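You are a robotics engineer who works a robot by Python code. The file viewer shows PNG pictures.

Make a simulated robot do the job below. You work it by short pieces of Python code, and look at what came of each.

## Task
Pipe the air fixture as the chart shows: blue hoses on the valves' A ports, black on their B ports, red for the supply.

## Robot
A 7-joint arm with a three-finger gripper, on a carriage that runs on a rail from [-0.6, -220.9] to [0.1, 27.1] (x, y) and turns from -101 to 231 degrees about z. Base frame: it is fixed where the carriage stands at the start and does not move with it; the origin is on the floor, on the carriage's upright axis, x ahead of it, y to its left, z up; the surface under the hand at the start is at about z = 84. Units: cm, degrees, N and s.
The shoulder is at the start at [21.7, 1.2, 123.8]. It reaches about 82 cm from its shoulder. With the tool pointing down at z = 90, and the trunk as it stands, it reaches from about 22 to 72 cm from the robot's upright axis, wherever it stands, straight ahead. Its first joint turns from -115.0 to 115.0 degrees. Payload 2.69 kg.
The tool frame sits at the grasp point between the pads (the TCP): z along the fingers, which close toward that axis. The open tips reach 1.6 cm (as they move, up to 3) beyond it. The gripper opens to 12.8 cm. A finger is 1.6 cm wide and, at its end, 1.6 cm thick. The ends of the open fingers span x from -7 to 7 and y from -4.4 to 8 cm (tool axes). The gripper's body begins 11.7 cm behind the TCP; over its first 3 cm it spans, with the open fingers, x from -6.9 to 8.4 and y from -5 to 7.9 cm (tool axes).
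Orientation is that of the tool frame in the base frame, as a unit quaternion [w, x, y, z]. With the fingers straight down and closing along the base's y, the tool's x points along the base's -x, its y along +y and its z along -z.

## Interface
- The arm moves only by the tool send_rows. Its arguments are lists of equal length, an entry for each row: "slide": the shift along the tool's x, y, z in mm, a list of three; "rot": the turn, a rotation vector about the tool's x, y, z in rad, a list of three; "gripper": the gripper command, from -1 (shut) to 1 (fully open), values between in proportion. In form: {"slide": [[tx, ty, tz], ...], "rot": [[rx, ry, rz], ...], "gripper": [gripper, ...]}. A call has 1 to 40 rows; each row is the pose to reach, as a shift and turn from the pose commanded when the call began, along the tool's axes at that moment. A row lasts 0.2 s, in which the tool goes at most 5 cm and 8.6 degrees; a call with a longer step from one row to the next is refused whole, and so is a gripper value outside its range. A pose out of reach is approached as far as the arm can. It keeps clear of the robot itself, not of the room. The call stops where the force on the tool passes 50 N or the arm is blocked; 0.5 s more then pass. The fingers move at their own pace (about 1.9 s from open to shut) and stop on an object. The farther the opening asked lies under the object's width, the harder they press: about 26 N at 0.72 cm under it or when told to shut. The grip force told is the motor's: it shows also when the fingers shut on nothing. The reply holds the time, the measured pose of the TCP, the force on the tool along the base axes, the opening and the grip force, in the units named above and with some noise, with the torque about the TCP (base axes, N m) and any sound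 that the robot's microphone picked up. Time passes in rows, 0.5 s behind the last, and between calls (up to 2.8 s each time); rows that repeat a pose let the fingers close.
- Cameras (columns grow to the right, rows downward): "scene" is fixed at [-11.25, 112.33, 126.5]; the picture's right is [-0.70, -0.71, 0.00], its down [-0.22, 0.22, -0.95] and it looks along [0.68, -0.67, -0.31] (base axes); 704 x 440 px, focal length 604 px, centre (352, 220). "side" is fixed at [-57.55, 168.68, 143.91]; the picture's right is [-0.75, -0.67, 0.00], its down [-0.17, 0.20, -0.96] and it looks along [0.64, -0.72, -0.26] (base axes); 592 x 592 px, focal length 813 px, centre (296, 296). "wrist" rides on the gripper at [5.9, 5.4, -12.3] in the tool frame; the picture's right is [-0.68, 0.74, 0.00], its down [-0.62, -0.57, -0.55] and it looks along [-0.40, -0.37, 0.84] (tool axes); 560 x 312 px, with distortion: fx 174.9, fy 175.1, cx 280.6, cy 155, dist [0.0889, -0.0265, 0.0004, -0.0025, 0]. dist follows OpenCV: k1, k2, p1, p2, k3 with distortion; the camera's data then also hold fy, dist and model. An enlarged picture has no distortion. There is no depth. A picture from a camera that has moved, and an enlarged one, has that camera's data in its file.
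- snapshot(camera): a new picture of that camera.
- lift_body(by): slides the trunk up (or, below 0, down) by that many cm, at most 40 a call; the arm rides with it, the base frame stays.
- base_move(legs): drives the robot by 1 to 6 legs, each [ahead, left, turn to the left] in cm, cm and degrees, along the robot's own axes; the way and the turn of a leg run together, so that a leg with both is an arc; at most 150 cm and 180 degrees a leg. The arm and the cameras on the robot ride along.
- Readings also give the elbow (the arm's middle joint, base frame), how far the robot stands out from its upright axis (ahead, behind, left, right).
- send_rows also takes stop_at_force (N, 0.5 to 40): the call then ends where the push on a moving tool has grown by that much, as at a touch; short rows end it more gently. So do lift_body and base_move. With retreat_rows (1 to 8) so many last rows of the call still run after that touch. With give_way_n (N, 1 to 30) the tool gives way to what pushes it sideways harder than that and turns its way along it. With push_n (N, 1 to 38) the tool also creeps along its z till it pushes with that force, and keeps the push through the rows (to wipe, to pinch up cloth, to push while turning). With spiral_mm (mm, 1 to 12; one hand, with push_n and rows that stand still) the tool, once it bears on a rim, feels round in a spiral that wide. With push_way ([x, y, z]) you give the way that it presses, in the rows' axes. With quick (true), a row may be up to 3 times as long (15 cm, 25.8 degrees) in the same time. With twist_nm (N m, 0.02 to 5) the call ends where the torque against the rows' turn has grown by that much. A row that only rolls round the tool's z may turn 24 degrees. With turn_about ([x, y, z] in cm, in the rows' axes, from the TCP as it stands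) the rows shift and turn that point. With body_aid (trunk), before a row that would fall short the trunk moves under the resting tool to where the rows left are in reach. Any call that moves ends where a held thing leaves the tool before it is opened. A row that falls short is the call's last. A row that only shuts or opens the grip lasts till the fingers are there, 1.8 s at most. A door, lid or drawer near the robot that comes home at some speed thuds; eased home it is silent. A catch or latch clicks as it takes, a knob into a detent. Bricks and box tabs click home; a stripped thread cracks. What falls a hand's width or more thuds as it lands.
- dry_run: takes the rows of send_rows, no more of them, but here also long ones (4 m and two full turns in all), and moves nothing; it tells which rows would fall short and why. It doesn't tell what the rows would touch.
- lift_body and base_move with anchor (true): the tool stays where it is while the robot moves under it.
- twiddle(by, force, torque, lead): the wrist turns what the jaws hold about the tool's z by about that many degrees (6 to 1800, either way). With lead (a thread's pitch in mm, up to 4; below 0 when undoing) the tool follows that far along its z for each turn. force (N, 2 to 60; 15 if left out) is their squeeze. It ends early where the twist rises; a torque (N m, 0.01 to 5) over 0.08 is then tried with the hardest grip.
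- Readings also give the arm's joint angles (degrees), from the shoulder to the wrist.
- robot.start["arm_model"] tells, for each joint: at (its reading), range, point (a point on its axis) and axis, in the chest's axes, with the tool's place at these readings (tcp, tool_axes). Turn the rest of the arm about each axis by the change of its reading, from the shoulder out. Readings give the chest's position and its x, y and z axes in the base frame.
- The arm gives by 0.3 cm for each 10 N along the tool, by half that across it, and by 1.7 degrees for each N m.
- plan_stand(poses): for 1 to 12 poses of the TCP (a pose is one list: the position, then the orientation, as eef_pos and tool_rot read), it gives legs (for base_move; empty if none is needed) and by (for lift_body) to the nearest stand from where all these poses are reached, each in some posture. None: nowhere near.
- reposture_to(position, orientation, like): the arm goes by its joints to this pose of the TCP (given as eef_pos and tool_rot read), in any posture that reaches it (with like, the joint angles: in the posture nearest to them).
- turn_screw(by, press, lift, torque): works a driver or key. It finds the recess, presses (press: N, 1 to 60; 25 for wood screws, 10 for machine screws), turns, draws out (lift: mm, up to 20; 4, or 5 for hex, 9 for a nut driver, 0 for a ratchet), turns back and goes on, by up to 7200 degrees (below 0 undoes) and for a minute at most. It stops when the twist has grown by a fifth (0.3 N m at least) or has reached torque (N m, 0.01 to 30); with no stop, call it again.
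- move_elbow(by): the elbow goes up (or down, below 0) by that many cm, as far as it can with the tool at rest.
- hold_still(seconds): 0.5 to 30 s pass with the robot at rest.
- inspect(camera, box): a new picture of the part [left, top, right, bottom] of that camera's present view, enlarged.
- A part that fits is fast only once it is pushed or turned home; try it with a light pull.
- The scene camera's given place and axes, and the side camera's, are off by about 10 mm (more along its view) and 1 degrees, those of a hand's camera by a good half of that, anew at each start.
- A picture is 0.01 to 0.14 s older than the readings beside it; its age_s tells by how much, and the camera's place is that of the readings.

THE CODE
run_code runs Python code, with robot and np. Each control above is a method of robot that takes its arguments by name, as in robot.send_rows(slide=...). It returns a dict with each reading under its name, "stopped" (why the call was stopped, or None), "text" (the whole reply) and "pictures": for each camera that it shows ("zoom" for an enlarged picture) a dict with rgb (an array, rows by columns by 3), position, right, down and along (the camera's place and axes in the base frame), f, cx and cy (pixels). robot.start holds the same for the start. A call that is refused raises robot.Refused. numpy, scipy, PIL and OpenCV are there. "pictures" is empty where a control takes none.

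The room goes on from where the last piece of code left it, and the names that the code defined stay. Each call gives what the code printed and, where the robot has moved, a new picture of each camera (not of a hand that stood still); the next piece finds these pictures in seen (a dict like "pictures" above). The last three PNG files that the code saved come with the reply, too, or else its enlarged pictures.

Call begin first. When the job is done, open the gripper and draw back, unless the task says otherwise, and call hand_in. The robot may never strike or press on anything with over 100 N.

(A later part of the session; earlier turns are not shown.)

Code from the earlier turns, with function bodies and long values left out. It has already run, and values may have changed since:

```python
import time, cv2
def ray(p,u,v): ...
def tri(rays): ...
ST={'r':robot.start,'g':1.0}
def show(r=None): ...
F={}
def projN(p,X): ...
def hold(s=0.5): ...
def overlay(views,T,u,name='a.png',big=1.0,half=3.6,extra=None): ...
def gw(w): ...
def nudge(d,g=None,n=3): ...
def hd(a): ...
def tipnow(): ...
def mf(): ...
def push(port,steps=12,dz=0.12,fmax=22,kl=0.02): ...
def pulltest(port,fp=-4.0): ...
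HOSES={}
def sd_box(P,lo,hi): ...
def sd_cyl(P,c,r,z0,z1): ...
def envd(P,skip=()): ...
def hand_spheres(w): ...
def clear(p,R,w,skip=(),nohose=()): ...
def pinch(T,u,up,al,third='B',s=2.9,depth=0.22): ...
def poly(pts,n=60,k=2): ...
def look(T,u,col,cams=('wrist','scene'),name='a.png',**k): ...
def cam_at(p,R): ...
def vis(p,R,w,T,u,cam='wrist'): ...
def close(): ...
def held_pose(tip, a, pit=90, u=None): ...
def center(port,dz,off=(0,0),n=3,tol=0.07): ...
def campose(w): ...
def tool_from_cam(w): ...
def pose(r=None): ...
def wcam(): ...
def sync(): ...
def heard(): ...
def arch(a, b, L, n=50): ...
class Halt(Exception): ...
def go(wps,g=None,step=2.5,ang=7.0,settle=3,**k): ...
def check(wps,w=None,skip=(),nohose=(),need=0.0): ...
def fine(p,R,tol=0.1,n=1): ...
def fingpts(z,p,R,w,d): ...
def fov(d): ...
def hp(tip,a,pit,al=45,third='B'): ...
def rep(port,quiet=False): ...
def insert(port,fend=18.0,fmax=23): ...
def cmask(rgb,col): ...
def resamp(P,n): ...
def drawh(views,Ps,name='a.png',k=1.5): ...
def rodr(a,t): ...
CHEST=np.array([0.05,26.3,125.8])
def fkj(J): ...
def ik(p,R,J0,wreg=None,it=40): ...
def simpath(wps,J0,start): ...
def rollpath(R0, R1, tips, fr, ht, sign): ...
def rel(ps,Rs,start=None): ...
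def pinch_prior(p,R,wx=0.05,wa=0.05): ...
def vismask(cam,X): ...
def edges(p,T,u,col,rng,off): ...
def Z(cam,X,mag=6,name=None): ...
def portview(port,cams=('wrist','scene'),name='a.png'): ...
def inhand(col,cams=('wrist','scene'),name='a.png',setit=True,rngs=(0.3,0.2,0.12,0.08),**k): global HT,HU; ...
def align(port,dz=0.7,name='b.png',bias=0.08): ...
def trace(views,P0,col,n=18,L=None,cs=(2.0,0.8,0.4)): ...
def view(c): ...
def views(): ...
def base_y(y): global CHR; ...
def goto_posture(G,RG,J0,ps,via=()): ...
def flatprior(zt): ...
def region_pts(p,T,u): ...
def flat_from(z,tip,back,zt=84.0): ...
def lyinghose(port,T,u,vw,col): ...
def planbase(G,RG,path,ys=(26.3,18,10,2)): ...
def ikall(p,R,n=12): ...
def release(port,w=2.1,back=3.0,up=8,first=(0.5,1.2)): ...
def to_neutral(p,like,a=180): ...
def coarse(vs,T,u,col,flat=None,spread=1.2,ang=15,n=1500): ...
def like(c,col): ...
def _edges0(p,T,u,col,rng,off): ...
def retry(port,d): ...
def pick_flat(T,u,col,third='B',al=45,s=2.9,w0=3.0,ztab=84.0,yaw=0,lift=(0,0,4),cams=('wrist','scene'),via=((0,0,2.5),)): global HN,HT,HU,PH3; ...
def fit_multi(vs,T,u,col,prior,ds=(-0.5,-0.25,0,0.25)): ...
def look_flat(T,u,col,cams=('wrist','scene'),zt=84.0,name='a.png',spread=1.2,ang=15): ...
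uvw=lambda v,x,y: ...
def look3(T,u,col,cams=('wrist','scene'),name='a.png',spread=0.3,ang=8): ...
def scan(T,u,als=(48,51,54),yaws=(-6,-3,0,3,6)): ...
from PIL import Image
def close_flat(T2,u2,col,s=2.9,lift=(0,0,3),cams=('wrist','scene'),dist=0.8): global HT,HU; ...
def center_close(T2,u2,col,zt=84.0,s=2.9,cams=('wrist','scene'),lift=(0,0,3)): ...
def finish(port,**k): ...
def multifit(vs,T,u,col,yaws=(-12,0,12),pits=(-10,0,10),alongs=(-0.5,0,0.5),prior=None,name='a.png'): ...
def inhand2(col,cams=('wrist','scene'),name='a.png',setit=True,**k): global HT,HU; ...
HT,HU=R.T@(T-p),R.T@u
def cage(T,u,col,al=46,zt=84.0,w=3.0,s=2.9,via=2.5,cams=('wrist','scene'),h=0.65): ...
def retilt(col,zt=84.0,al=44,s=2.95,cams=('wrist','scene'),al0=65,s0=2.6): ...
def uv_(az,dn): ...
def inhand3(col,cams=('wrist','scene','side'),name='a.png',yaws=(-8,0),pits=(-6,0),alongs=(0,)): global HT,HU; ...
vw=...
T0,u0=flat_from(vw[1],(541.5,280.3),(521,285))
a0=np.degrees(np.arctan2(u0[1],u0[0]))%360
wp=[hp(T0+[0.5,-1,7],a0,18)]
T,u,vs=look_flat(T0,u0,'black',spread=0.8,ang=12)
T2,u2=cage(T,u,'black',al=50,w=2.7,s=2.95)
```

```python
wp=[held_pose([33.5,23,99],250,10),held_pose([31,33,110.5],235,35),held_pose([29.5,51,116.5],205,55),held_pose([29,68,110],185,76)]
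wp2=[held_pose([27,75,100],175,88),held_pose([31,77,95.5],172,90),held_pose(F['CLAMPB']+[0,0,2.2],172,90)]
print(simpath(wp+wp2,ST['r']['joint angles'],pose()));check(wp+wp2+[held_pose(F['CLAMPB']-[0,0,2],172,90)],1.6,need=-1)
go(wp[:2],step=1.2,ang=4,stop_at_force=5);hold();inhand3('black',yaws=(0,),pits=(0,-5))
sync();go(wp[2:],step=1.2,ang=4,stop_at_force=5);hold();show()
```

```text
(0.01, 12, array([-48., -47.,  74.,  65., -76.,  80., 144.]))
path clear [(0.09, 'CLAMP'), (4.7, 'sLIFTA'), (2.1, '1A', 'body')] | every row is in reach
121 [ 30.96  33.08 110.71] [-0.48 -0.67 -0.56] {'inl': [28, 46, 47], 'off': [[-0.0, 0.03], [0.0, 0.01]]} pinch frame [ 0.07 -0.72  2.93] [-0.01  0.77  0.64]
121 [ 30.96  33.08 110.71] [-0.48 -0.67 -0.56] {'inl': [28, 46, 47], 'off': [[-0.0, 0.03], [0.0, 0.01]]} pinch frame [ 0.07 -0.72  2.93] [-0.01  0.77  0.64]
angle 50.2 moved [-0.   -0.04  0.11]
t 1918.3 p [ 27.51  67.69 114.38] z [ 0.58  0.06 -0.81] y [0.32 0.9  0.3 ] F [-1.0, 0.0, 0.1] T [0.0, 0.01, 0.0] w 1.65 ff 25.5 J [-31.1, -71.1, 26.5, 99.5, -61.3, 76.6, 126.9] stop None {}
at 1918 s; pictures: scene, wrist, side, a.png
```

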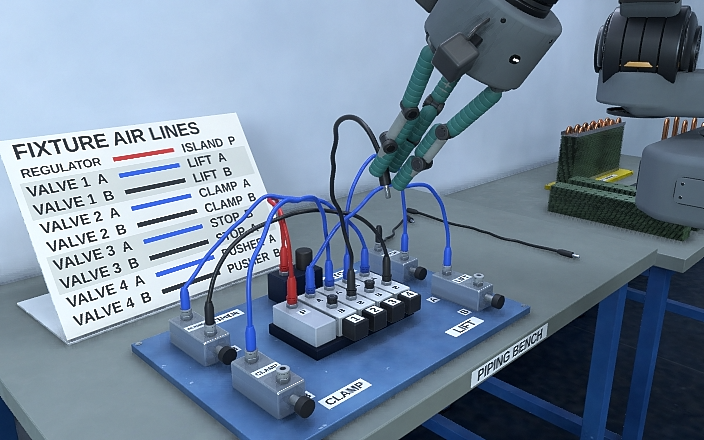

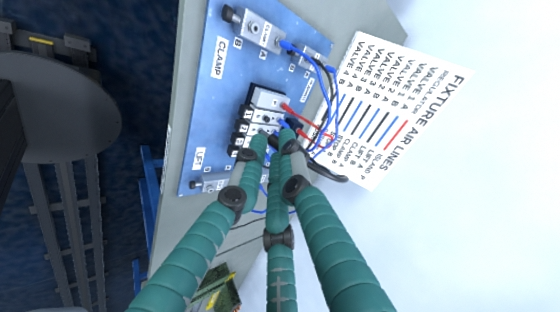

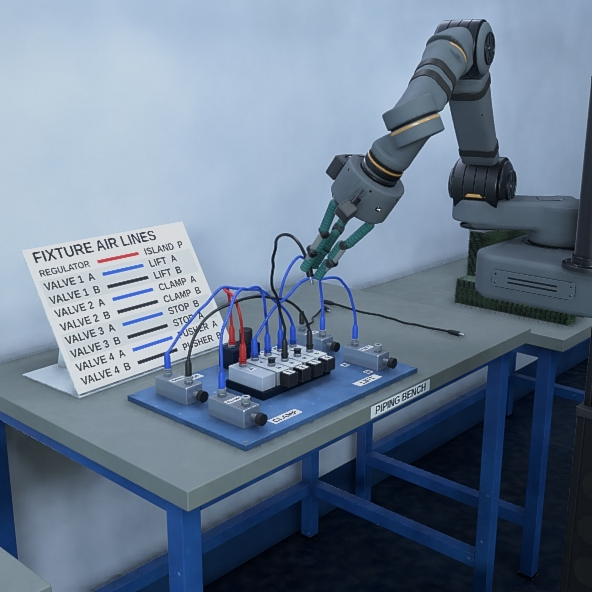

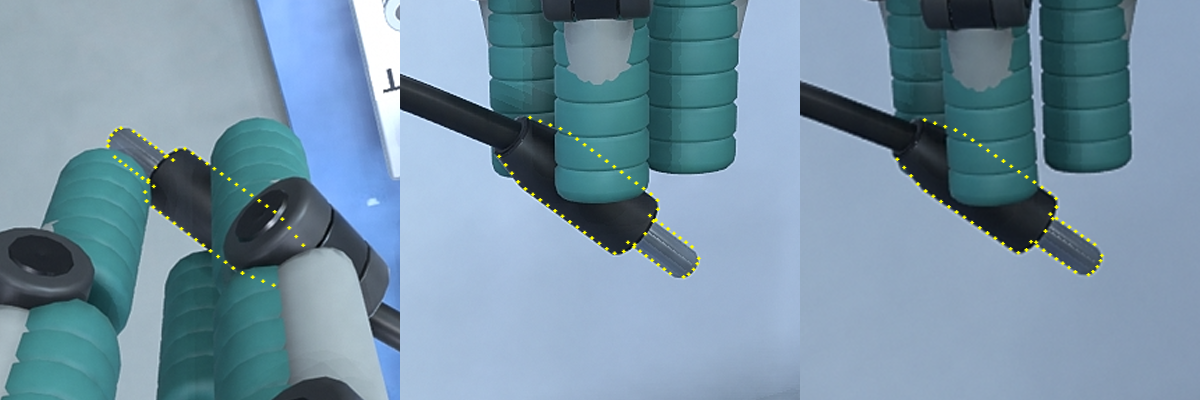

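```python
sync();wp2=[held_pose([33,75,100],175,88),held_pose(F['CLAMPB']+[0,0,4],172,90),held_pose(F['CLAMPB']+[0,0,1.7],172,90)]
check(wp2+[held_pose(F['CLAMPB']-[0,0,2],172,90)],1.6,need=-1)
go(wp2,step=1.0,ang=4,stop_at_force=5);hold();show()
im=inhand('black',cams=('wrist',),setit=False,rngs=(0.15,0.1,0.08),name='c.png')
```

```text
path clear [(0.18, 'CLAMP'), (12.9, 'CLAMProd'), (5.2, '2A', 'finger')] | every row is in reach
t 1928.5 p [33.6  77.45 96.4 ] z [ 0.76 -0.12 -0.64] y [0.45 0.81 0.37] F [-1.1, 1.0, -0.1] T [-0.02, 0.02, -0.01] w 1.62 ff 26.4 J [-49.2, -45.0, 73.2, 63.2, -76.5, 83.4, 139.7] stop None {}
tip [36.11 76.9  92.22] u [-0.02 -0.   -1.  ] {'inl': [22], 'off': []} | pinch pt [-0.01 -0.73  2.77] u [-0.01  0.78  0.62] angle 51.4 moved [ 0.06  0.05 -0.21]
at 1928 s; pictures: scene, wrist, side, c.png
```

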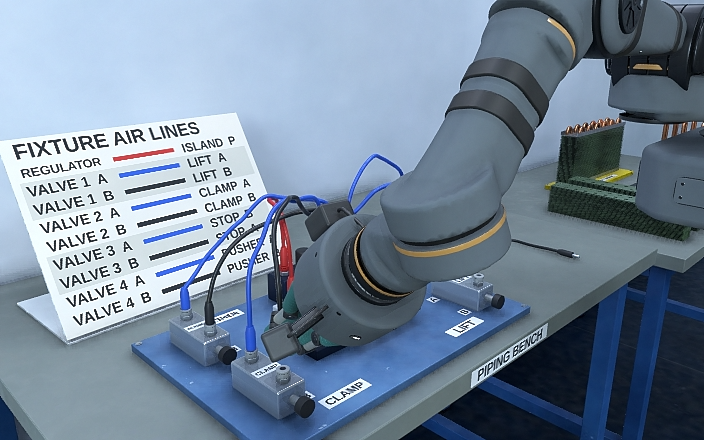

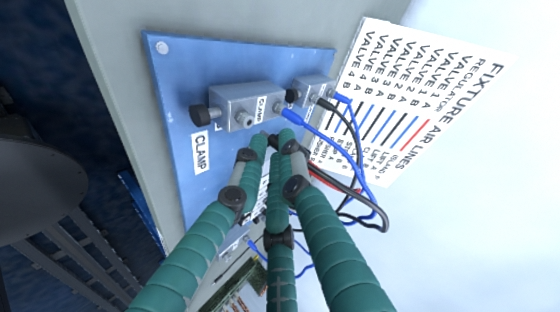

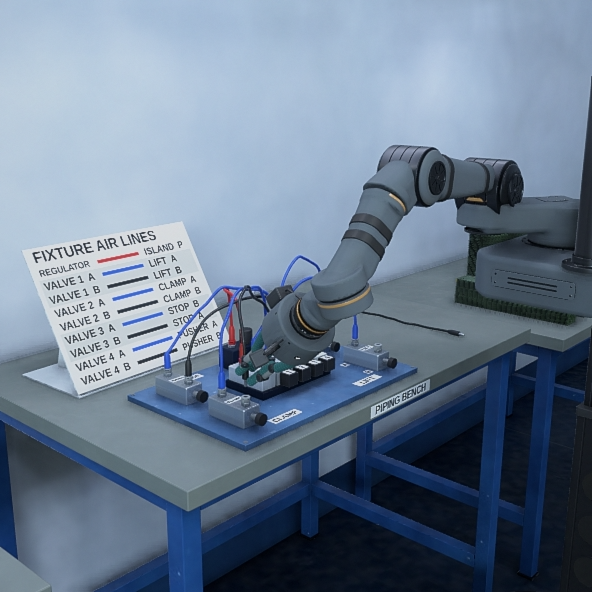

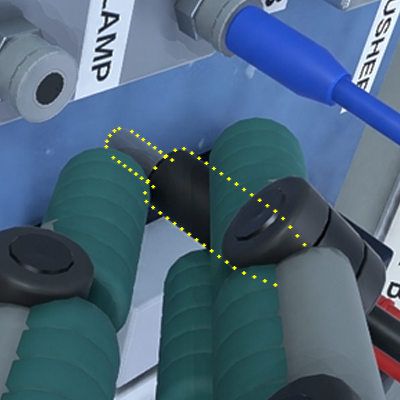

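```python
HT=HT+0.6*np.array([0.06,0.05,-0.21])
align('CLAMPB');snap=insert('CLAMPB');_=portview('CLAMPB')
```

```text
hole off [-0.03  0.17  0.  ] 82.4 True correct by [0.04 0.02 0.  ] dz 0.6
  d 0.12 xy -0.05 0.08 F -0.2 0.4 0.8 w 1.62  
  d -0.08 xy 0.03 0.08 F -0.5 0.4 4.3 w 1.62  
  d 0.05 xy 0.03 -0.04 F -0.5 0.3 8.8 w 1.62  
  d 0.05 xy 0.03 -0.04 F -0.5 0.3 8.8 w 1.62  
SNAP False
tip-port [ 0.03 -0.04 -0.05] u [ 0.01  0.   -1.  ]
at 1936 s; pictures: scene, wrist, side, b.png, a.png
```

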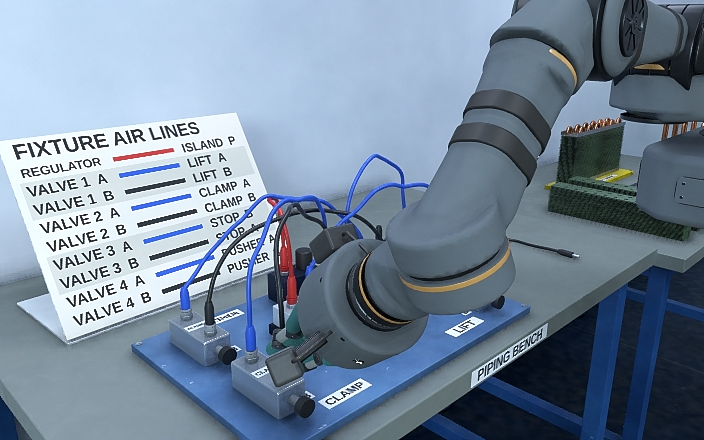

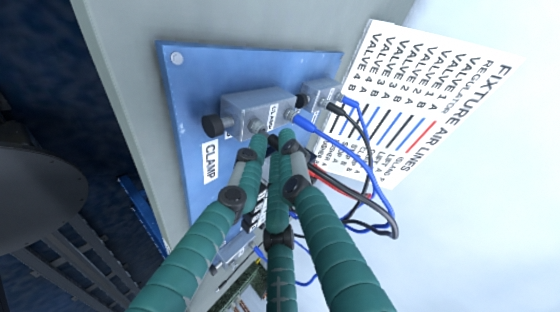

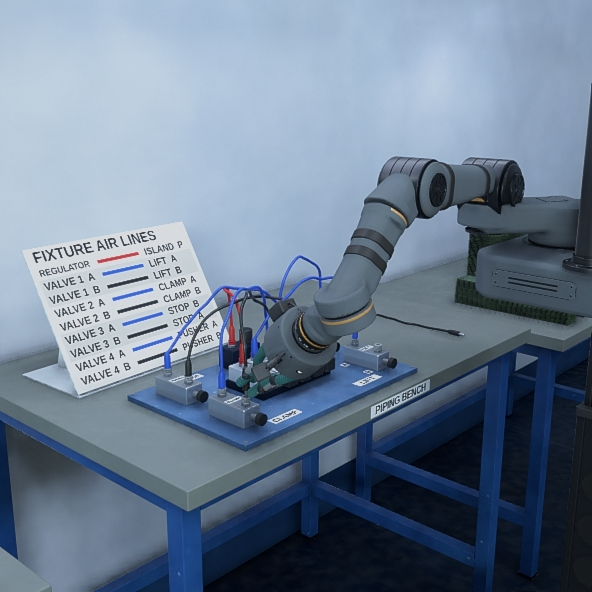

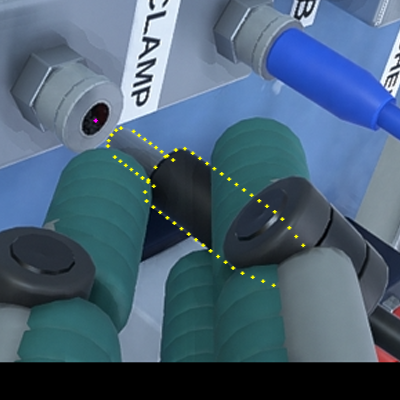

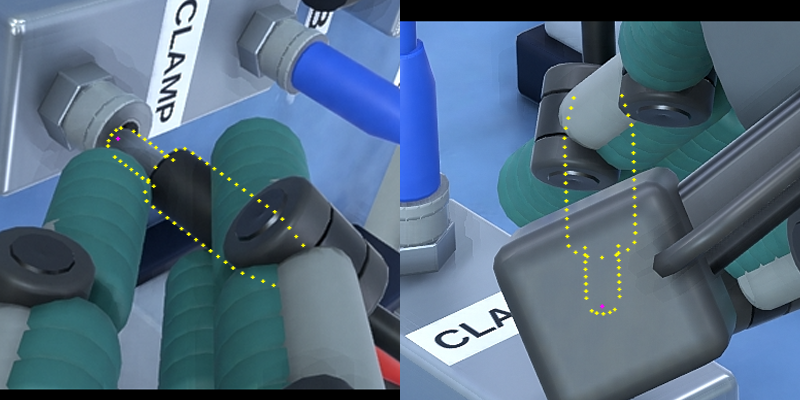

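```python
nudge([0,0,0.2]);hold();z=Z('wrist',F['CLAMPB'],6);T,u=tipnow();print(T-F['CLAMPB'],mf())
uv=projN(z,F['CLAMPB'])[0];im=z['rgb'];x0,y0=int(uv[0])-60,int(uv[1])-50
crop=cv2.resize(im[y0:y0+110,x0:x0+140],None,fx=7,fy=7,interpolation=cv2.INTER_CUBIC)
crop=np.clip((crop/255.)**0.7*255,0,255).astype(np.uint8)
def mark(X,c):
    q=(projN(z,X)[0]-[x0,y0])*7+3;cv2.circle(crop,(int(q[0]),int(q[1])),4,c,-1);return q
print(mark(F['CLAMPB'],(255,0,255)),mark(F['CLAMPB']+[0.3,0,0],(255,0,0)),mark(F['CLAMPB']+[0,0.3,0],(0,255,0)),mark(T,(255,255,0)))
for a in range(0,360,20): mark(T+0.3*hd(a),(255,255,0))
Image.fromarray(crop).save('a.png')
```

```text
[ 0.08 -0.07 -0.3 ] [ 1.94 -0.33  1.07]
[424.93 359.43] [509.87 325.58] [445.58 258.43] [359.1  311.01]
at 1938 s; pictures: scene, wrist, side, a.png
```

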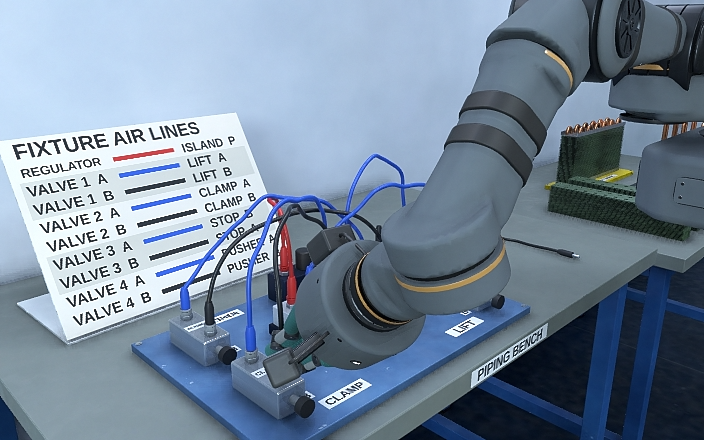

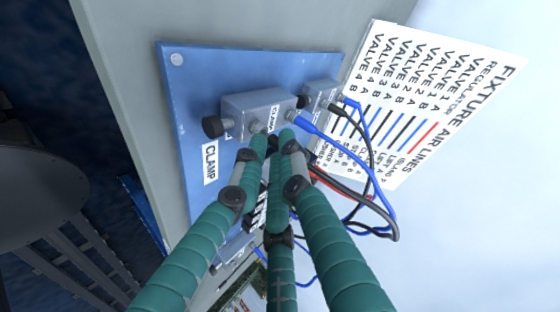

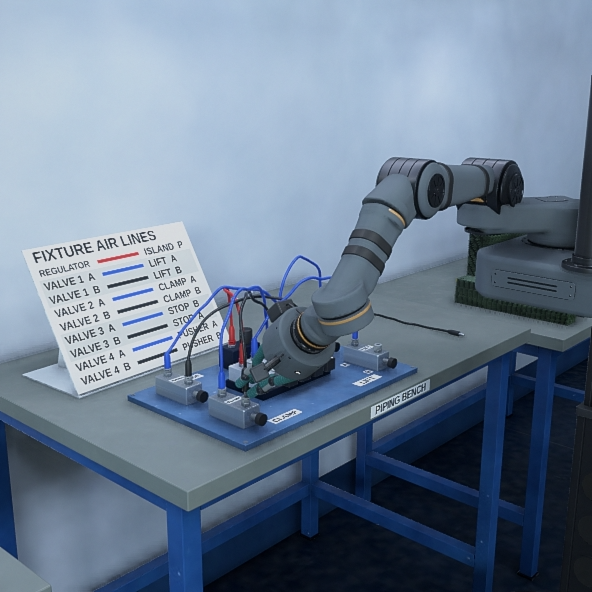

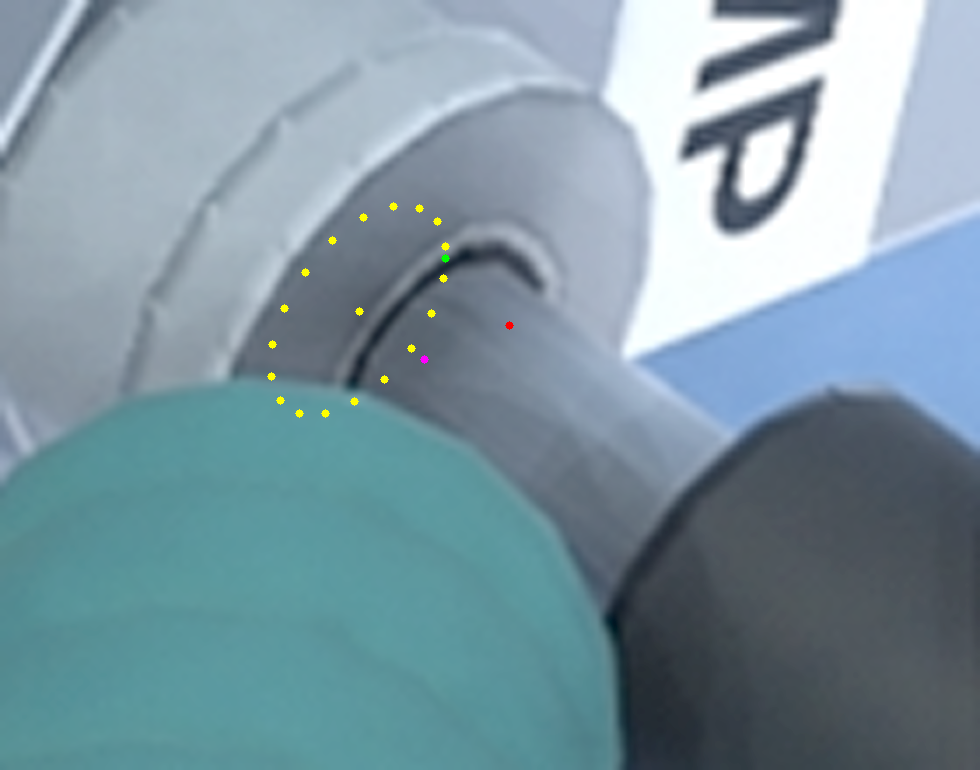

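```python
def pushhome(port,fend=18.0,fmax=23):
    snap=False
    for i in range(18):
        f=mf();lat=np.clip(f[:2]*0.025,-0.1,0.1)*(np.linalg.norm(f[:2])>0.8)
        nudge([lat[0],lat[1],-0.2 if f[2]<12 else -0.14],n=4);f=mf();rep(port)
        snap|=any('snap' in h or 'click' in h for h in heard());d=-(tipnow()[0]-F[port])[2]
        if ST['r']['stopped'] or ST['r']['width']<1.1: break
        if snap and f[2]>fend: break
        if f[2]>fmax or d>1.9: break
    sync();rep(port);print('SNAP',snap);return snap
snap=pushhome('CLAMPB');_=portview('CLAMPB',('wrist','side'))
```

```text
d 0.33 xy 0.09 0.08 F 0.8 -0.4 1.8 w 1.62  
  d 0.59 xy 0.23 -0.02 F 0.8 0.4 4.8 w 1.62  
  d 0.79 xy 0.22 0.15 F -0.4 -0.5 3.5 w 1.62  
  d 0.81 xy 0.06 0.16 F 1.4 -1.2 5.9 w 1.62  
  d 0.90 xy 0.12 0.01 F 1.1 -0.8 10.1 w 1.62  
  d 1.03 xy 0.17 -0.02 F 1.0 -0.8 12.8 w 1.62  
  d 1.05 xy 0.18 -0.03 F 0.9 0.1 13.5 w 1.62  
  d 1.14 xy 0.11 0.08 F 0.2 -1.1 15.8 w 1.62  
  d 1.45 xy 0.06 0.10 F -0.1 0.8 12.0 w 1.62 ['heard: snap'] 
  d 1.55 xy 0.13 -0.00 F 0.9 0.2 13.8 w 1.62  
  d 1.56 xy 0.13 0.00 F 1.0 -0.4 18.1 w 1.62  
  d 1.46 xy -0.02 0.01 F 1.0 -0.4 18.1 w 1.62  
SNAP True
tip-port [-0.02  0.01 -1.46] u [ 0.02  0.   -1.  ]
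at 1948 s; pictures: scene, wrist, side, a.png
```

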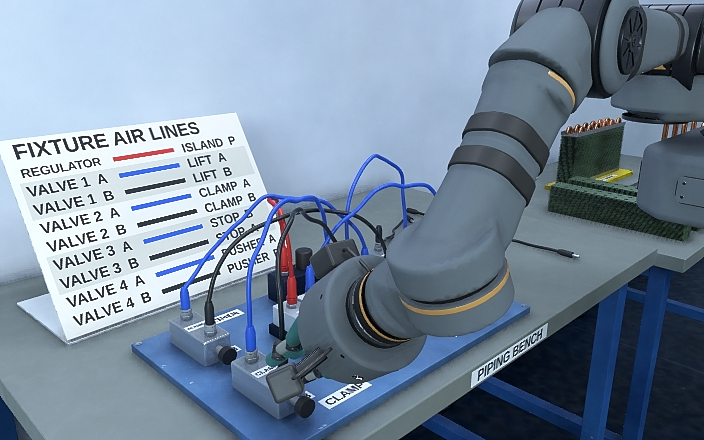

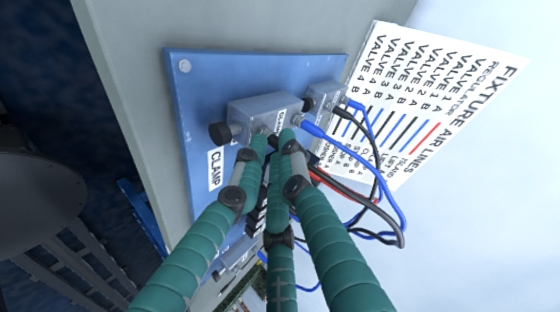

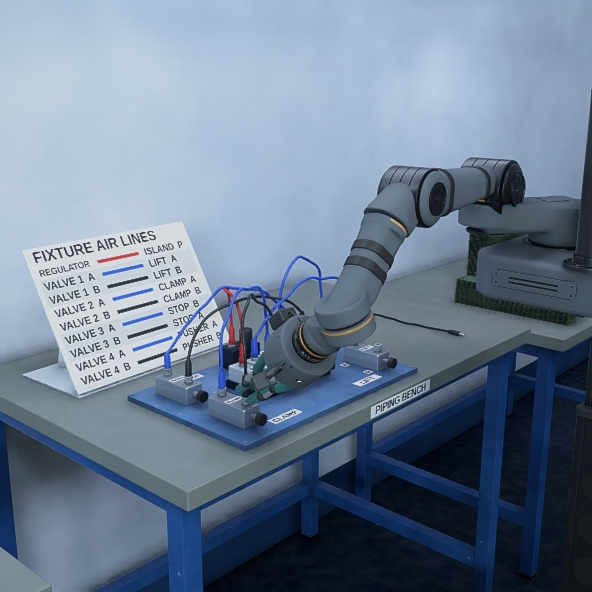

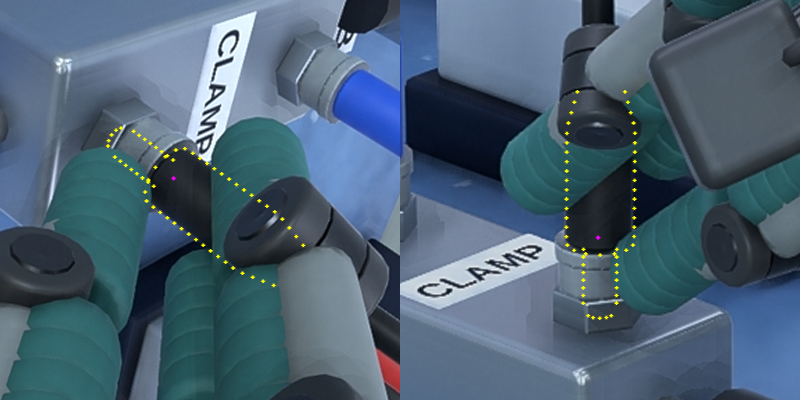

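```python
if finish('CLAMPB',back=4,up=8):
    wp=[hp([29,66,108],178,65),hp([30,56,108],180,55)]
    check(wp,2.1);go(wp,step=1.5,ang=5,stop_at_force=6);hold();vw=views();show()
    P=trace(vw,arch('2B','CLAMPB',36.3),'black',L=36.3);print(np.round(P,1).tolist());HOSES['2B']=resamp(P,70)
    drawh(vw[:2],[resamp(P,40)],k=2)
```

```text
d 1.56 xy 0.13 0.00 F 0.1 0.7 9.0 w 1.62  
  d 1.56 xy 0.12 0.02 F -0.2 1.8 -0.1 w 1.62  
  d 1.55 xy 0.09 0.07 F -1.6 1.7 -3.1 w 1.62  
  d 1.55 xy 0.09 0.08 F -2.7 -0.3 -6.1 w 1.62  
path clear [(0.62, 'fCLAMPB'), (13.7, 'CLAMProd'), (5.1, '2A', 'finger')] | every row is in reach
t 1959.2 p [ 28.23  78.17 104.57] z [ 0.76 -0.12 -0.64] y [0.45 0.81 0.37] F [0.6, -0.8, 0.1] T [-0.03, -0.06, 0.0] w 2.07 ff 0.2 J [-53.6, -45.9, 62.5, 65.2, -75.9, 94.3, 131.3] stop None {}
path clear [(10.42, 'sCLAMPB'), (24.8, 'sCLAMPB'), (11.6, '2A', 'finger')] | every row is in reach
t 1970.5 p [ 30.33  56.06 112.9 ] z [ 0.18  0.   -0.98] y [0.49 0.87 0.09] F [-0.6, 0.0, -0.7] T [0.04, 0.02, -0.02] w 2.07 ff 0.0 J [-10.1, -72.6, 14.2, 110.7, -30.3, 63.9, 103.4] stop None {}
[[44.7, 57.8, 94.3], [44.5, 59.0, 96.0], [44.6, 60.1, 97.7], [45.0, 61.1, 99.5], [45.4, 62.3, 101.2], [45.6, 63.9, 102.5], [45.4, 65.6, 103.6], [44.7, 67.1, 104.7], [43.2, 68.2, 105.6], [41.3, 68.9, 105.9], [39.5, 69.9, 105.7], [38.2, 71.3, 104.7], [37.7, 72.7, 103.2], [37.5, 74.0, 101.4], [37.5, 75.2, 99.6], [37.2, 76.0, 97.6], [36.7, 76.5, 95.5], [36.1, 76.9, 93.4]]
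at 1971 s; pictures: scene, wrist, side, a.png
```

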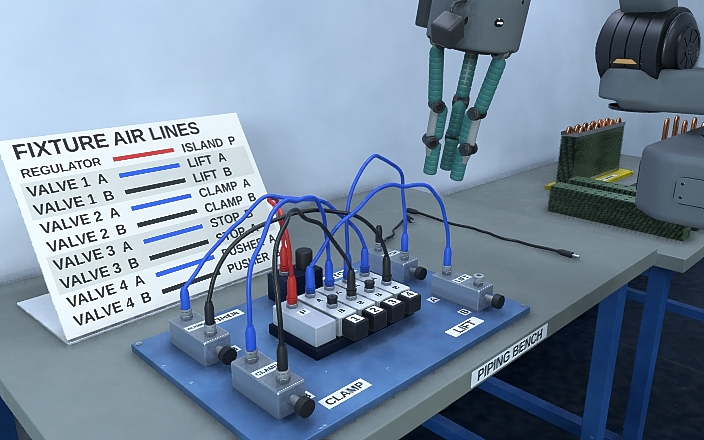

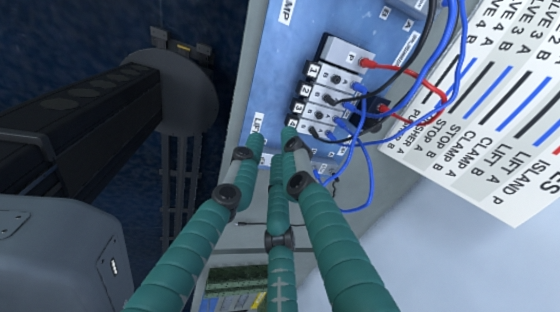

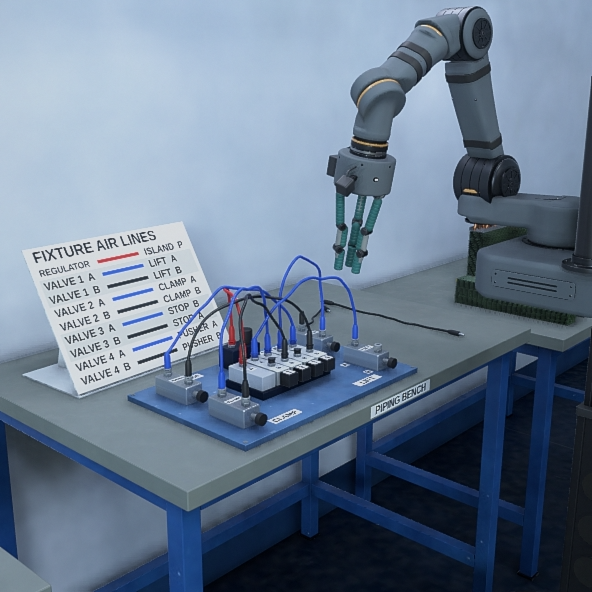

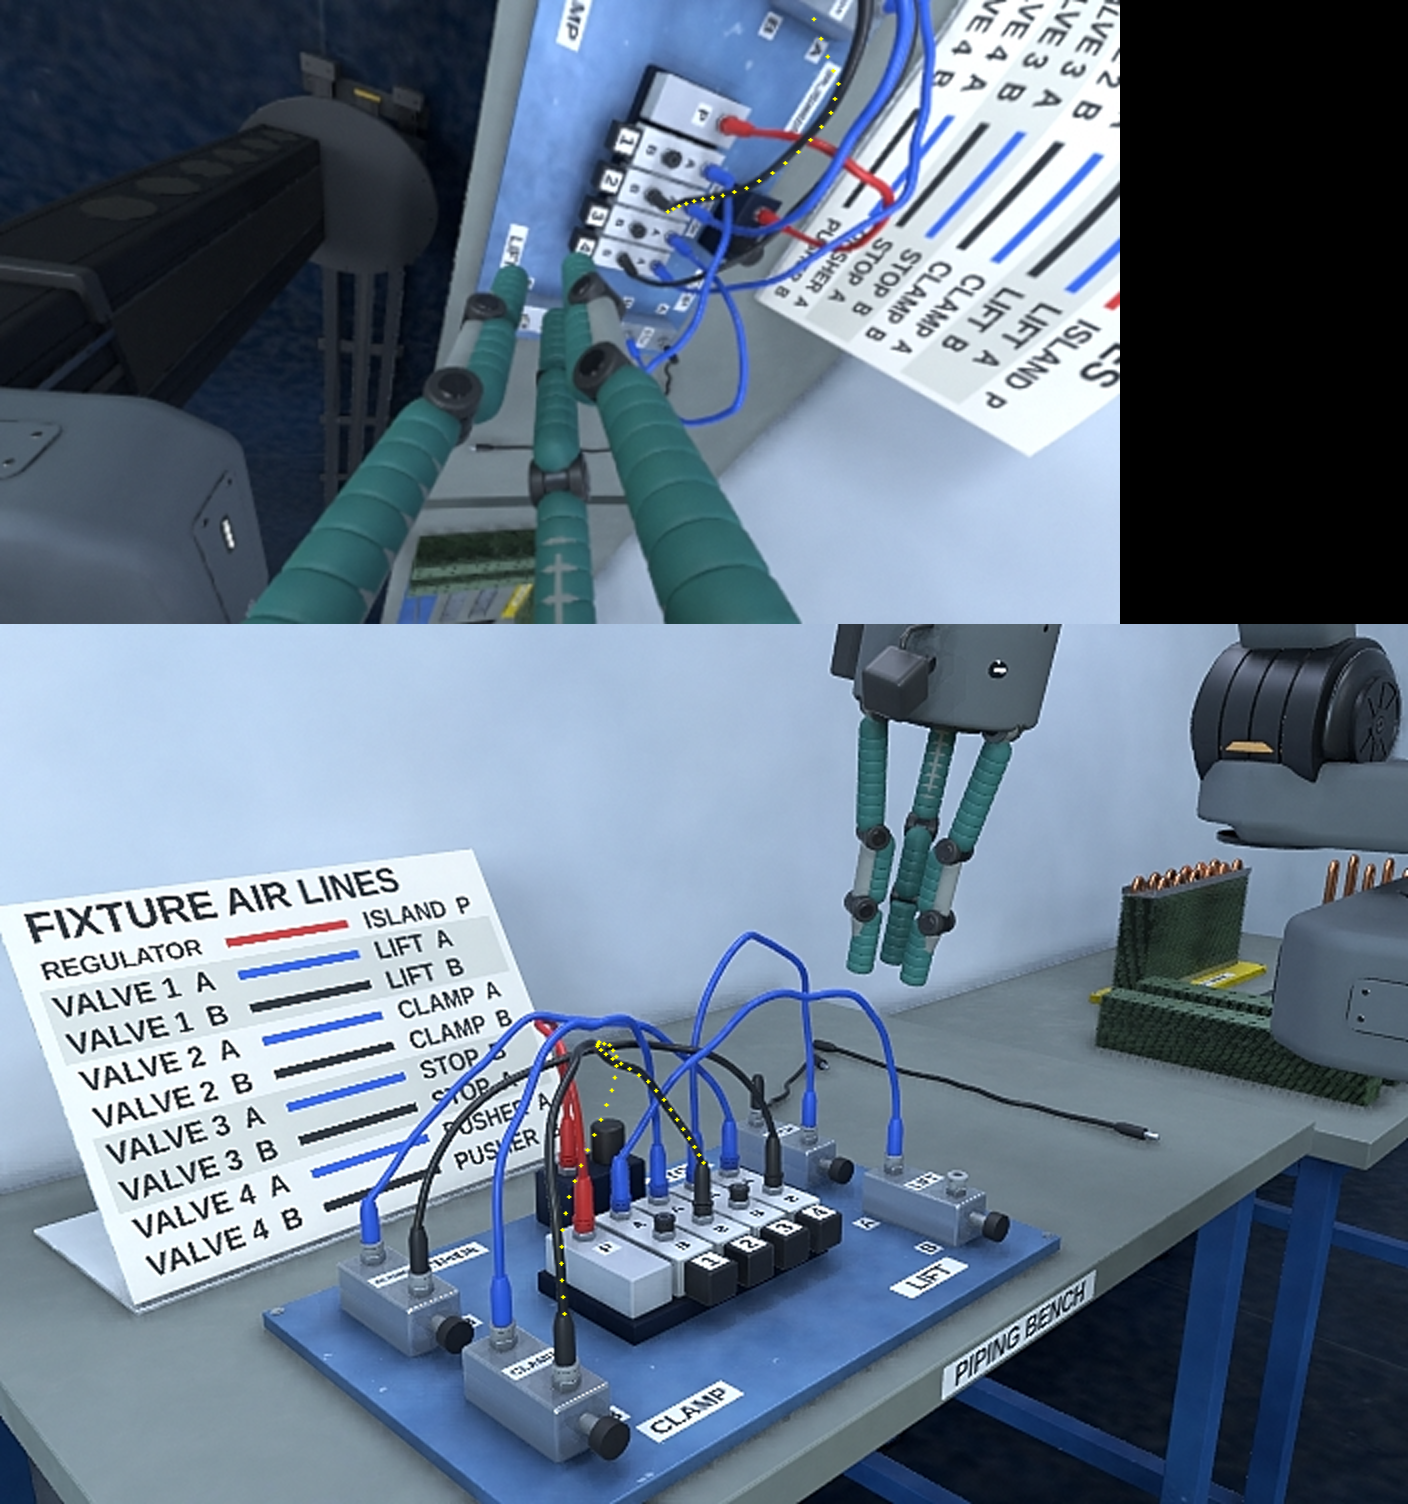

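```python
T0,u0=flat_from(vw[1],(579,257),(558.5,252.3));print(T0,u0);a0=np.degrees(np.arctan2(u0[1],u0[0]))%360;print(a0)
wp=[hp([33,40,110],180,40),hp([35,20,104],180,20),hp(T0+[0,0,8],a0,12)]
print(simpath(wp,ST['r']['joint angles'],pose()));check(wp,3.0)
go(wp,g=gw(3.0),step=2.5,ang=6,stop_at_force=6);hold();show()
T,u,vs=look_flat(T0,u0,'black',spread=0.8,ang=12)
```

```text
len 3.99
[35.2   6.05 84.6 ] [-0.99 -0.12  0.  ]
186.92031744616122
(0.0, 22, array([ 43., -37.,  53., 107., -25.,  62.,   8.]))
path clear [(8.48, 'table'), (18.2, 'table'), (9.9, '1A', 'finger')] | every row is in reach
t 1994.2 p [38.73  6.65 95.83] z [-0.54 -0.07 -0.84] y [ 0.31  0.91 -0.27] F [1.3, -0.5, -0.4] T [0.01, 0.04, 0.02] w 2.96 ff 0.2 J [41.0, -35.4, 49.6, 109.0, -25.3, 63.3, 7.5] stop None {}
coarse 0.69
tip [34.99  5.87 84.56] u [-1.   -0.03 -0.01] {'inl': [42, 51], 'off': [[-0.05, 0.01]]}
at 1994 s; pictures: scene, wrist, side, a.png
```

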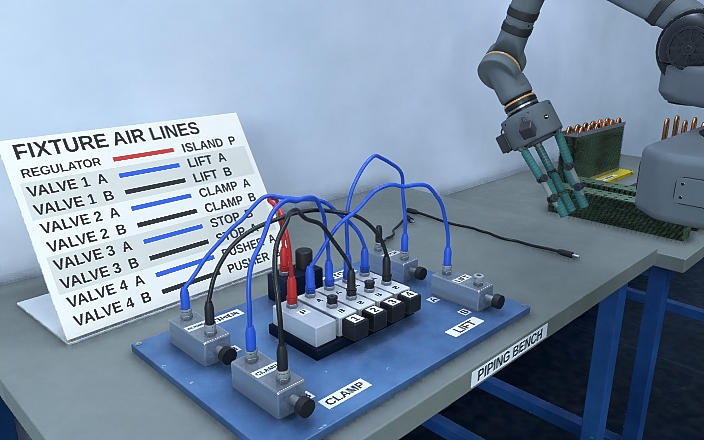

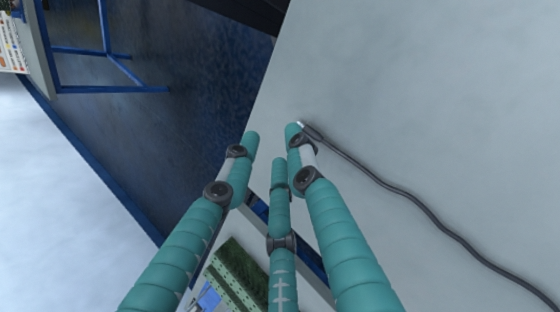

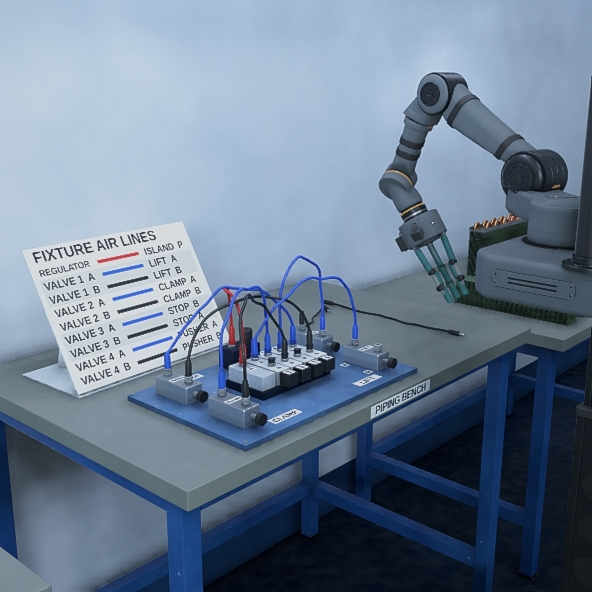

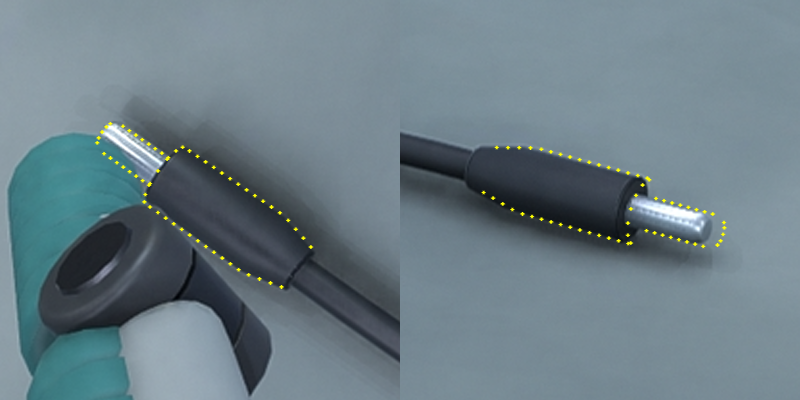

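```python
T2,u2=cage(T,u,'black',al=45)
if np.linalg.norm((T2-T)[:2])<0.45 and u2@u>0.99:
    im=center_close(T2,u2,'black',lift=(0,0,4))
    wp=[held_pose([36,6,100],180,5),held_pose([36,8,112],165,15),held_pose([33,12,121],140,25)]
    print(simpath(wp,ST['r']['joint angles'],pose()));check(wp,1.6)
    go(wp,step=1.2,ang=4,stop_at_force=5);hold(2);show()
```

```text
path clear [(0.38, 'table'), (7.3, 'table'), (22.7, '3A', 'body')] | every row is in reach
81 [35.08  5.85 84.55] [-1.   -0.03 -0.01] {'inl': [36, 45], 'off': [[-0.02, 0.02]]} pinch frame [-0.13 -1.15  3.44] [-0.    0.69  0.72]
80 [35.08  5.85 84.55] [-1.   -0.03 -0.01] {'inl': [36, 44], 'off': [[-0.02, 0.02]]} pinch frame [-0.13 -1.15  3.44] [-0.    0.69  0.72]
79 [35.07  5.84 84.54] [-1.   -0.03 -0.01] {'inl': [36, 43], 'off': [[0.0, 0.02]]} pinch frame [-0.12 -1.16  3.47] [-0.    0.69  0.72]
centre by [-0.25  0.12  0.  ] height 0.7728124158700069
touch [39.42  5.92 87.16] [ 0.22 -0.18  2.91]
t 2004.9 p [39.3   5.91 87.08] z [-0.72 -0.02 -0.7 ] y [ 0.33  0.87 -0.36] F [-0.7, -0.4, -0.7] T [-0.02, 0.0, -0.01] w 1.64 ff 26.0 J [33.5, -23.4, 76.7, 81.4, -31.3, 79.5, 2.9] stop None {}
tip [34.93  5.75 88.48] u [-1.   -0.08 -0.02] {'inl': [22, 35], 'off': [[-0.03, -0.01]]} | pinch pt [-0.02 -0.83  2.7 ] u [0.05 0.69 0.73] angle 43.4 moved [-0.05 -0.13 -0.03]
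(0.01, 16, array([ 44., -22.,  -2., 109., -26., 112.,  11.]))
path clear [(4.91, 'table'), (11.5, 'table'), (23.5, '3A', 'body')] | every row is in reach
t 2024.3 p [ 35.07   9.98 125.07] z [-0.24  0.29 -0.93] y [ 0.93  0.36 -0.13] F [0.5, 0.2, -0.2] T [0.03, 0.0, 0.01] w 1.64 ff 25.8 J [43.0, -21.3, -2.3, 105.0, -29.9, 119.3, 8.1] stop None {}
at 2024 s; pictures: scene, wrist, side, b.png, a.png
```

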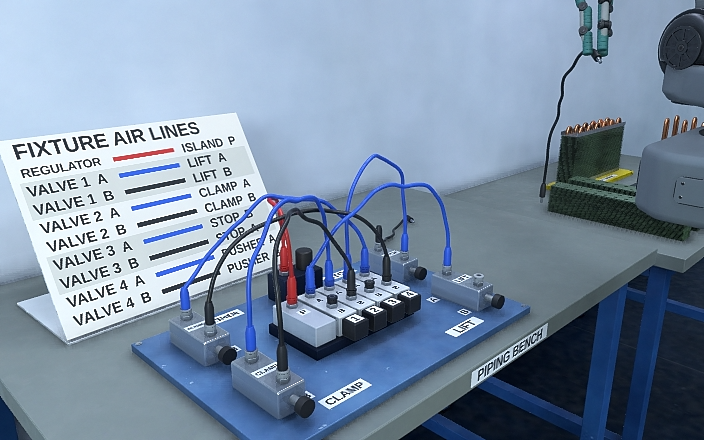

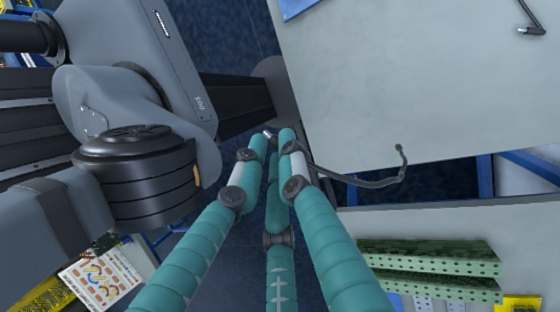

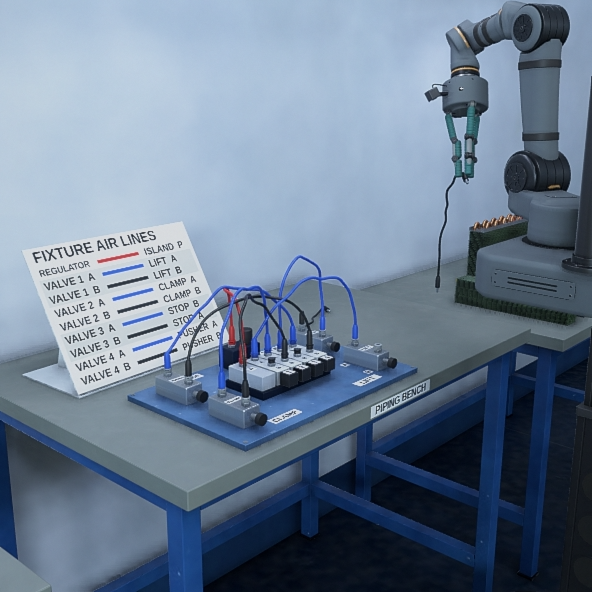

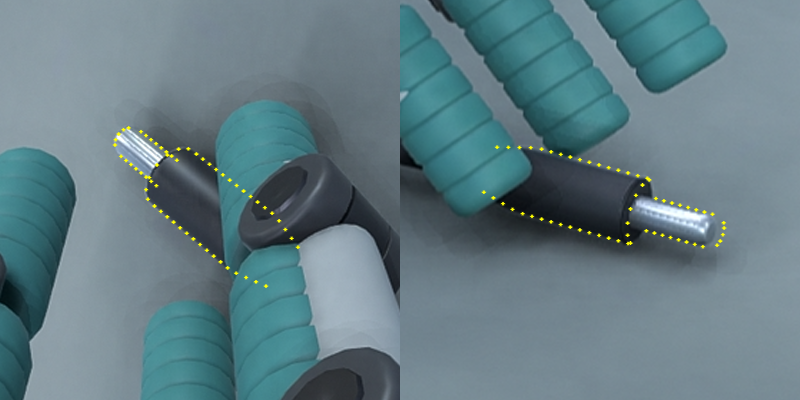

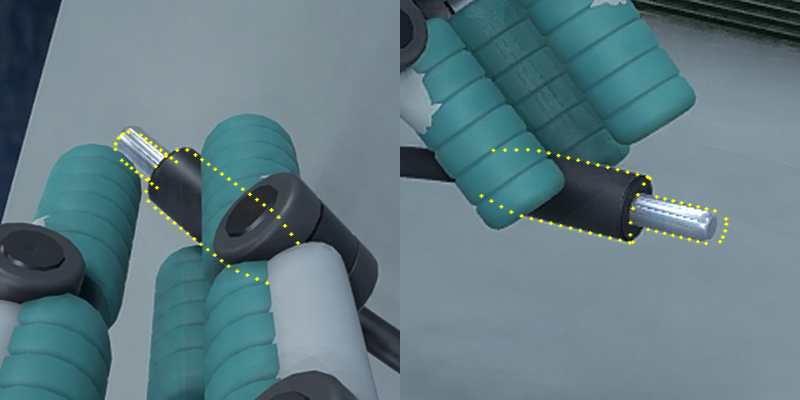

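```python
vw=views();print(tri([ray(vw[1],541.5,202),ray(vw[0],397,146)]))
inhand3('black',yaws=(-5,0),pits=(0,))
y0=CHEST[1];p,R=pose();J0=ST['r']['joint angles']
for by in (22,14,8,2):
  for a in (150,170):
    CHEST[1]=by;st=(p+[0,by-y0,0],R)
    path=[held_pose([36,24,118],135,u=uv_(105,35)),held_pose([36,32,108],145,u=uv_(97,50)),held_pose([36,38,98],a,u=uv_(95,78)),held_pose(F['LIFTB']+[0,0,2],a),held_pose(F['LIFTB']-[0,0,2],a)]
    print(by,a,simpath(path,J0,st),[np.round(j).tolist() for j in ikall(*path[-1]) if j[5]>0][:3])
CHEST[1]=y0
print(clear(*held_pose(F['LIFTB']-[0,0,1.4],150),2.1,skip=('LIFTB',)))
```

```text
(array([48.99, -3.43, 90.77]), [0.01, 0.01])
109 [ 33.12  12.08 121.04] [-0.67  0.63 -0.4 ] {'inl': [27, 45, 37], 'off': [[0.04, -0.0], [0.06, -0.04]]} pinch frame [ 0.   -0.86  2.72] [-0.01  0.7   0.71]
106 [ 33.11  12.08 121.04] [-0.67  0.63 -0.39] {'inl': [27, 41, 38], 'off': [[0.04, -0.0], [0.06, -0.04]]} pinch frame [ 0.01 -0.87  2.73] [-0.01  0.71  0.7 ]
angle 44.8 moved [ 0.09  0.12 -0.03]
22 150 (8.8, 2, array([  17., -114.,   64.,  111.,  147.,  -56.,   39.])) [[-11.0, -89.0, 63.0, 130.0, -72.0, 44.0, -147.0]]
22 170 (9.41, 2, array([  18., -122.,   62.,  127.,  119.,  -48.,   55.])) [[-0.0, -109.0, 64.0, 137.0, -94.0, 44.0, -132.0]]
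14 150 (7.7, 2, array([  22., -117.,   72.,   81.,  -61.,   75.,  164.])) [[-50.0, -38.0, 63.0, 133.0, -89.0, 46.0, -141.0], [-97.0, 39.0, 63.0, 132.0, -120.0, 55.0, -144.0]]
14 170 (9.12, 1, array([  36., -132.,   68.,   94.,  -74.,   62.,  171.])) [[-15.0, -90.0, 63.0, 129.0, -88.0, 47.0, -147.0]]
8 150 (4.16, 1, array([  11., -106.,   76.,   67.,  -61.,   84.,  155.])) [[-56.0, -30.0, 63.0, 120.0, -80.0, 51.0, -160.0], [-85.0, 15.0, 63.0, 123.0, -98.0, 51.0, -156.0], [-2.0, -94.0, 71.0, 82.0, -60.0, 75.0, 165.0]]
8 170 (4.16, 2, array([  23., -121.,   71.,   84.,  -70.,   67.,  162.])) [[-48.0, -47.0, 63.0, 135.0, -105.0, 50.0, -138.0], [-69.0, -13.0, 65.0, 141.0, -126.0, 57.0, -131.0], [18.0, -118.0, 70.0, 87.0, -71.0, 66.0, 165.0]]
2 150 (3.98, 1, array([ -6., -89.,  79.,  60., -62.,  89., 150.])) [[-26.0, -68.0, 71.0, 84.0, -61.0, 73.0, 166.0]]
2 170 (3.98, 1, array([   9., -108.,   74.,   73.,  -69.,   73.,  154.])) [[-56.0, -34.0, 62.0, 124.0, -98.0, 51.0, -155.0], [-91.0, 21.0, 62.0, 127.0, -121.0, 55.0, -153.0], [-4.0, -96.0, 70.0, 88.0, -70.0, 66.0, 166.0]]
((0.45, 'fLIFTB'), (13.1, 'sol'), (4.5, '1A', 'finger'))
at 2024 s; pictures: a.png
```

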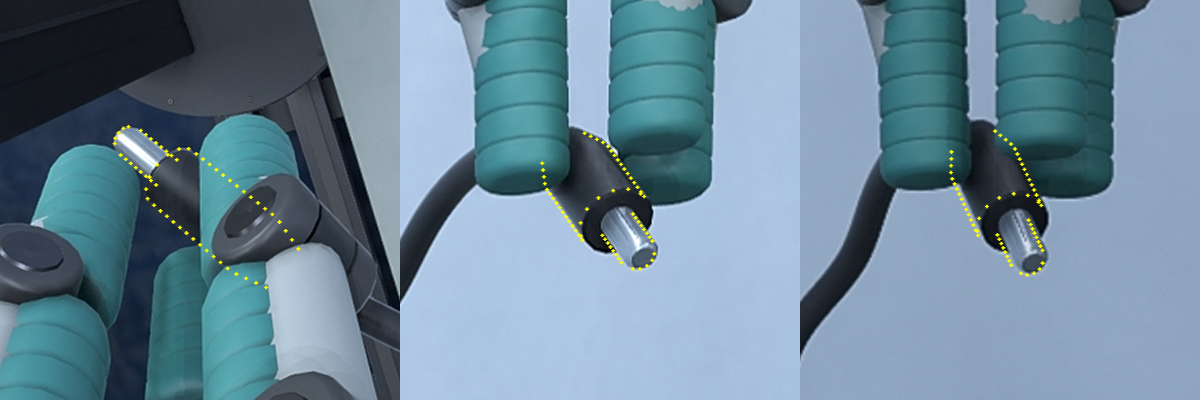

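```python
for by in (26,22,14):
  for a in (95,110,125):
    CHEST[1]=by;st=(p+[0,by-y0,0],R)
    path=[held_pose([36,24,118],a+10,35),held_pose([36,32,108],a,50),held_pose([36,38,98],a,78),held_pose(F['LIFTB']+[0,0,2],a),held_pose(F['LIFTB']-[0,0,2],a)]
    print(by,a,[simpath(path[:k],J0,st) for k in (2,5)],clear(*held_pose(F['LIFTB']-[0,0,1.4],a),2.1,skip=('LIFTB',)))
CHEST[1]=y0
```

```text
26 95 [(0.0, 1, array([  6., -38., -11., 145., -20.,  56., 136.])), (1.13, 1, array([-110.,   79.,   69.,   91.,  -67.,   66.,  169.]))] ((0.45, 'fLIFTB'), (5.0, 's4B'), (0.4, '1A', 'body'))
26 110 [(0.01, 1, array([ 12., -48.,  -9., 144., -21.,  55., 126.])), (2.59, 1, array([-111.,   78.,   66.,   98.,  -74.,   61.,  168.]))] ((0.45, 'fLIFTB'), (6.7, 's2B'), (3.6, '1A', 'finger'))
26 125 [(0.02, 2, array([ 13., -50.,  -9., 144., -21.,  54., 113.])), (0.02, 1, array([  37., -120.,   70.,   85.,  -52.,   76.,  170.]))] ((0.39, 'LIFT'), (9.5, 's2B'), (3.9, '1A', 'finger'))
22 95 [(0.0, 2, array([  2., -41.,  -7., 142., -20.,  57., 143.])), (0.01, 2, array([-102.,   66.,   69.,   90.,  -63.,   69.,  169.]))] ((0.45, 'fLIFTB'), (5.0, 's4B'), (0.4, '1A', 'body'))
22 110 [(0.0, 2, array([ -6., -28., -11., 145., -21.,  55., 124.])), (1.34, 2, array([-110.,   72.,   67.,   95.,  -71.,   63.,  169.]))] ((0.45, 'fLIFTB'), (6.7, 's2B'), (3.6, '1A', 'finger'))
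22 125 [(0.01, 1, array([ -1., -38., -10., 145., -21.,  54., 114.])), (0.01, 1, array([  22., -108.,   71.,   85.,  -51.,   78.,  171.]))] ((0.39, 'LIFT'), (9.5, 's2B'), (3.9, '1A', 'finger'))
14 95 [(0.0, 2, array([-13., -34.,  -1., 136., -19.,  58., 150.])), (0.01, 1, array([-79.,  28.,  70.,  87., -53.,  75., 171.]))] ((0.45, 'fLIFTB'), (5.0, 's4B'), (0.4, '1A', 'body'))
14 110 [(0.0, 2, array([-29.,  -6.,  -5., 140., -21.,  55., 126.])), (0.02, 2, array([-99.,  49.,  69.,  91., -64.,  68., 170.]))] ((0.45, 'fLIFTB'), (6.7, 's2B'), (3.6, '1A', 'finger'))
14 125 [(0.0, 5, array([-26., -13.,  -5., 140., -21.,  54., 115.])), (1.36, 2, array([-108.,   58.,   67.,   96.,  -73.,   61.,  170.]))] ((0.39, 'LIFT'), (9.5, 's2B'), (3.9, '1A', 'finger'))
at 2024 s; pictures: none, as the robot has not moved
```

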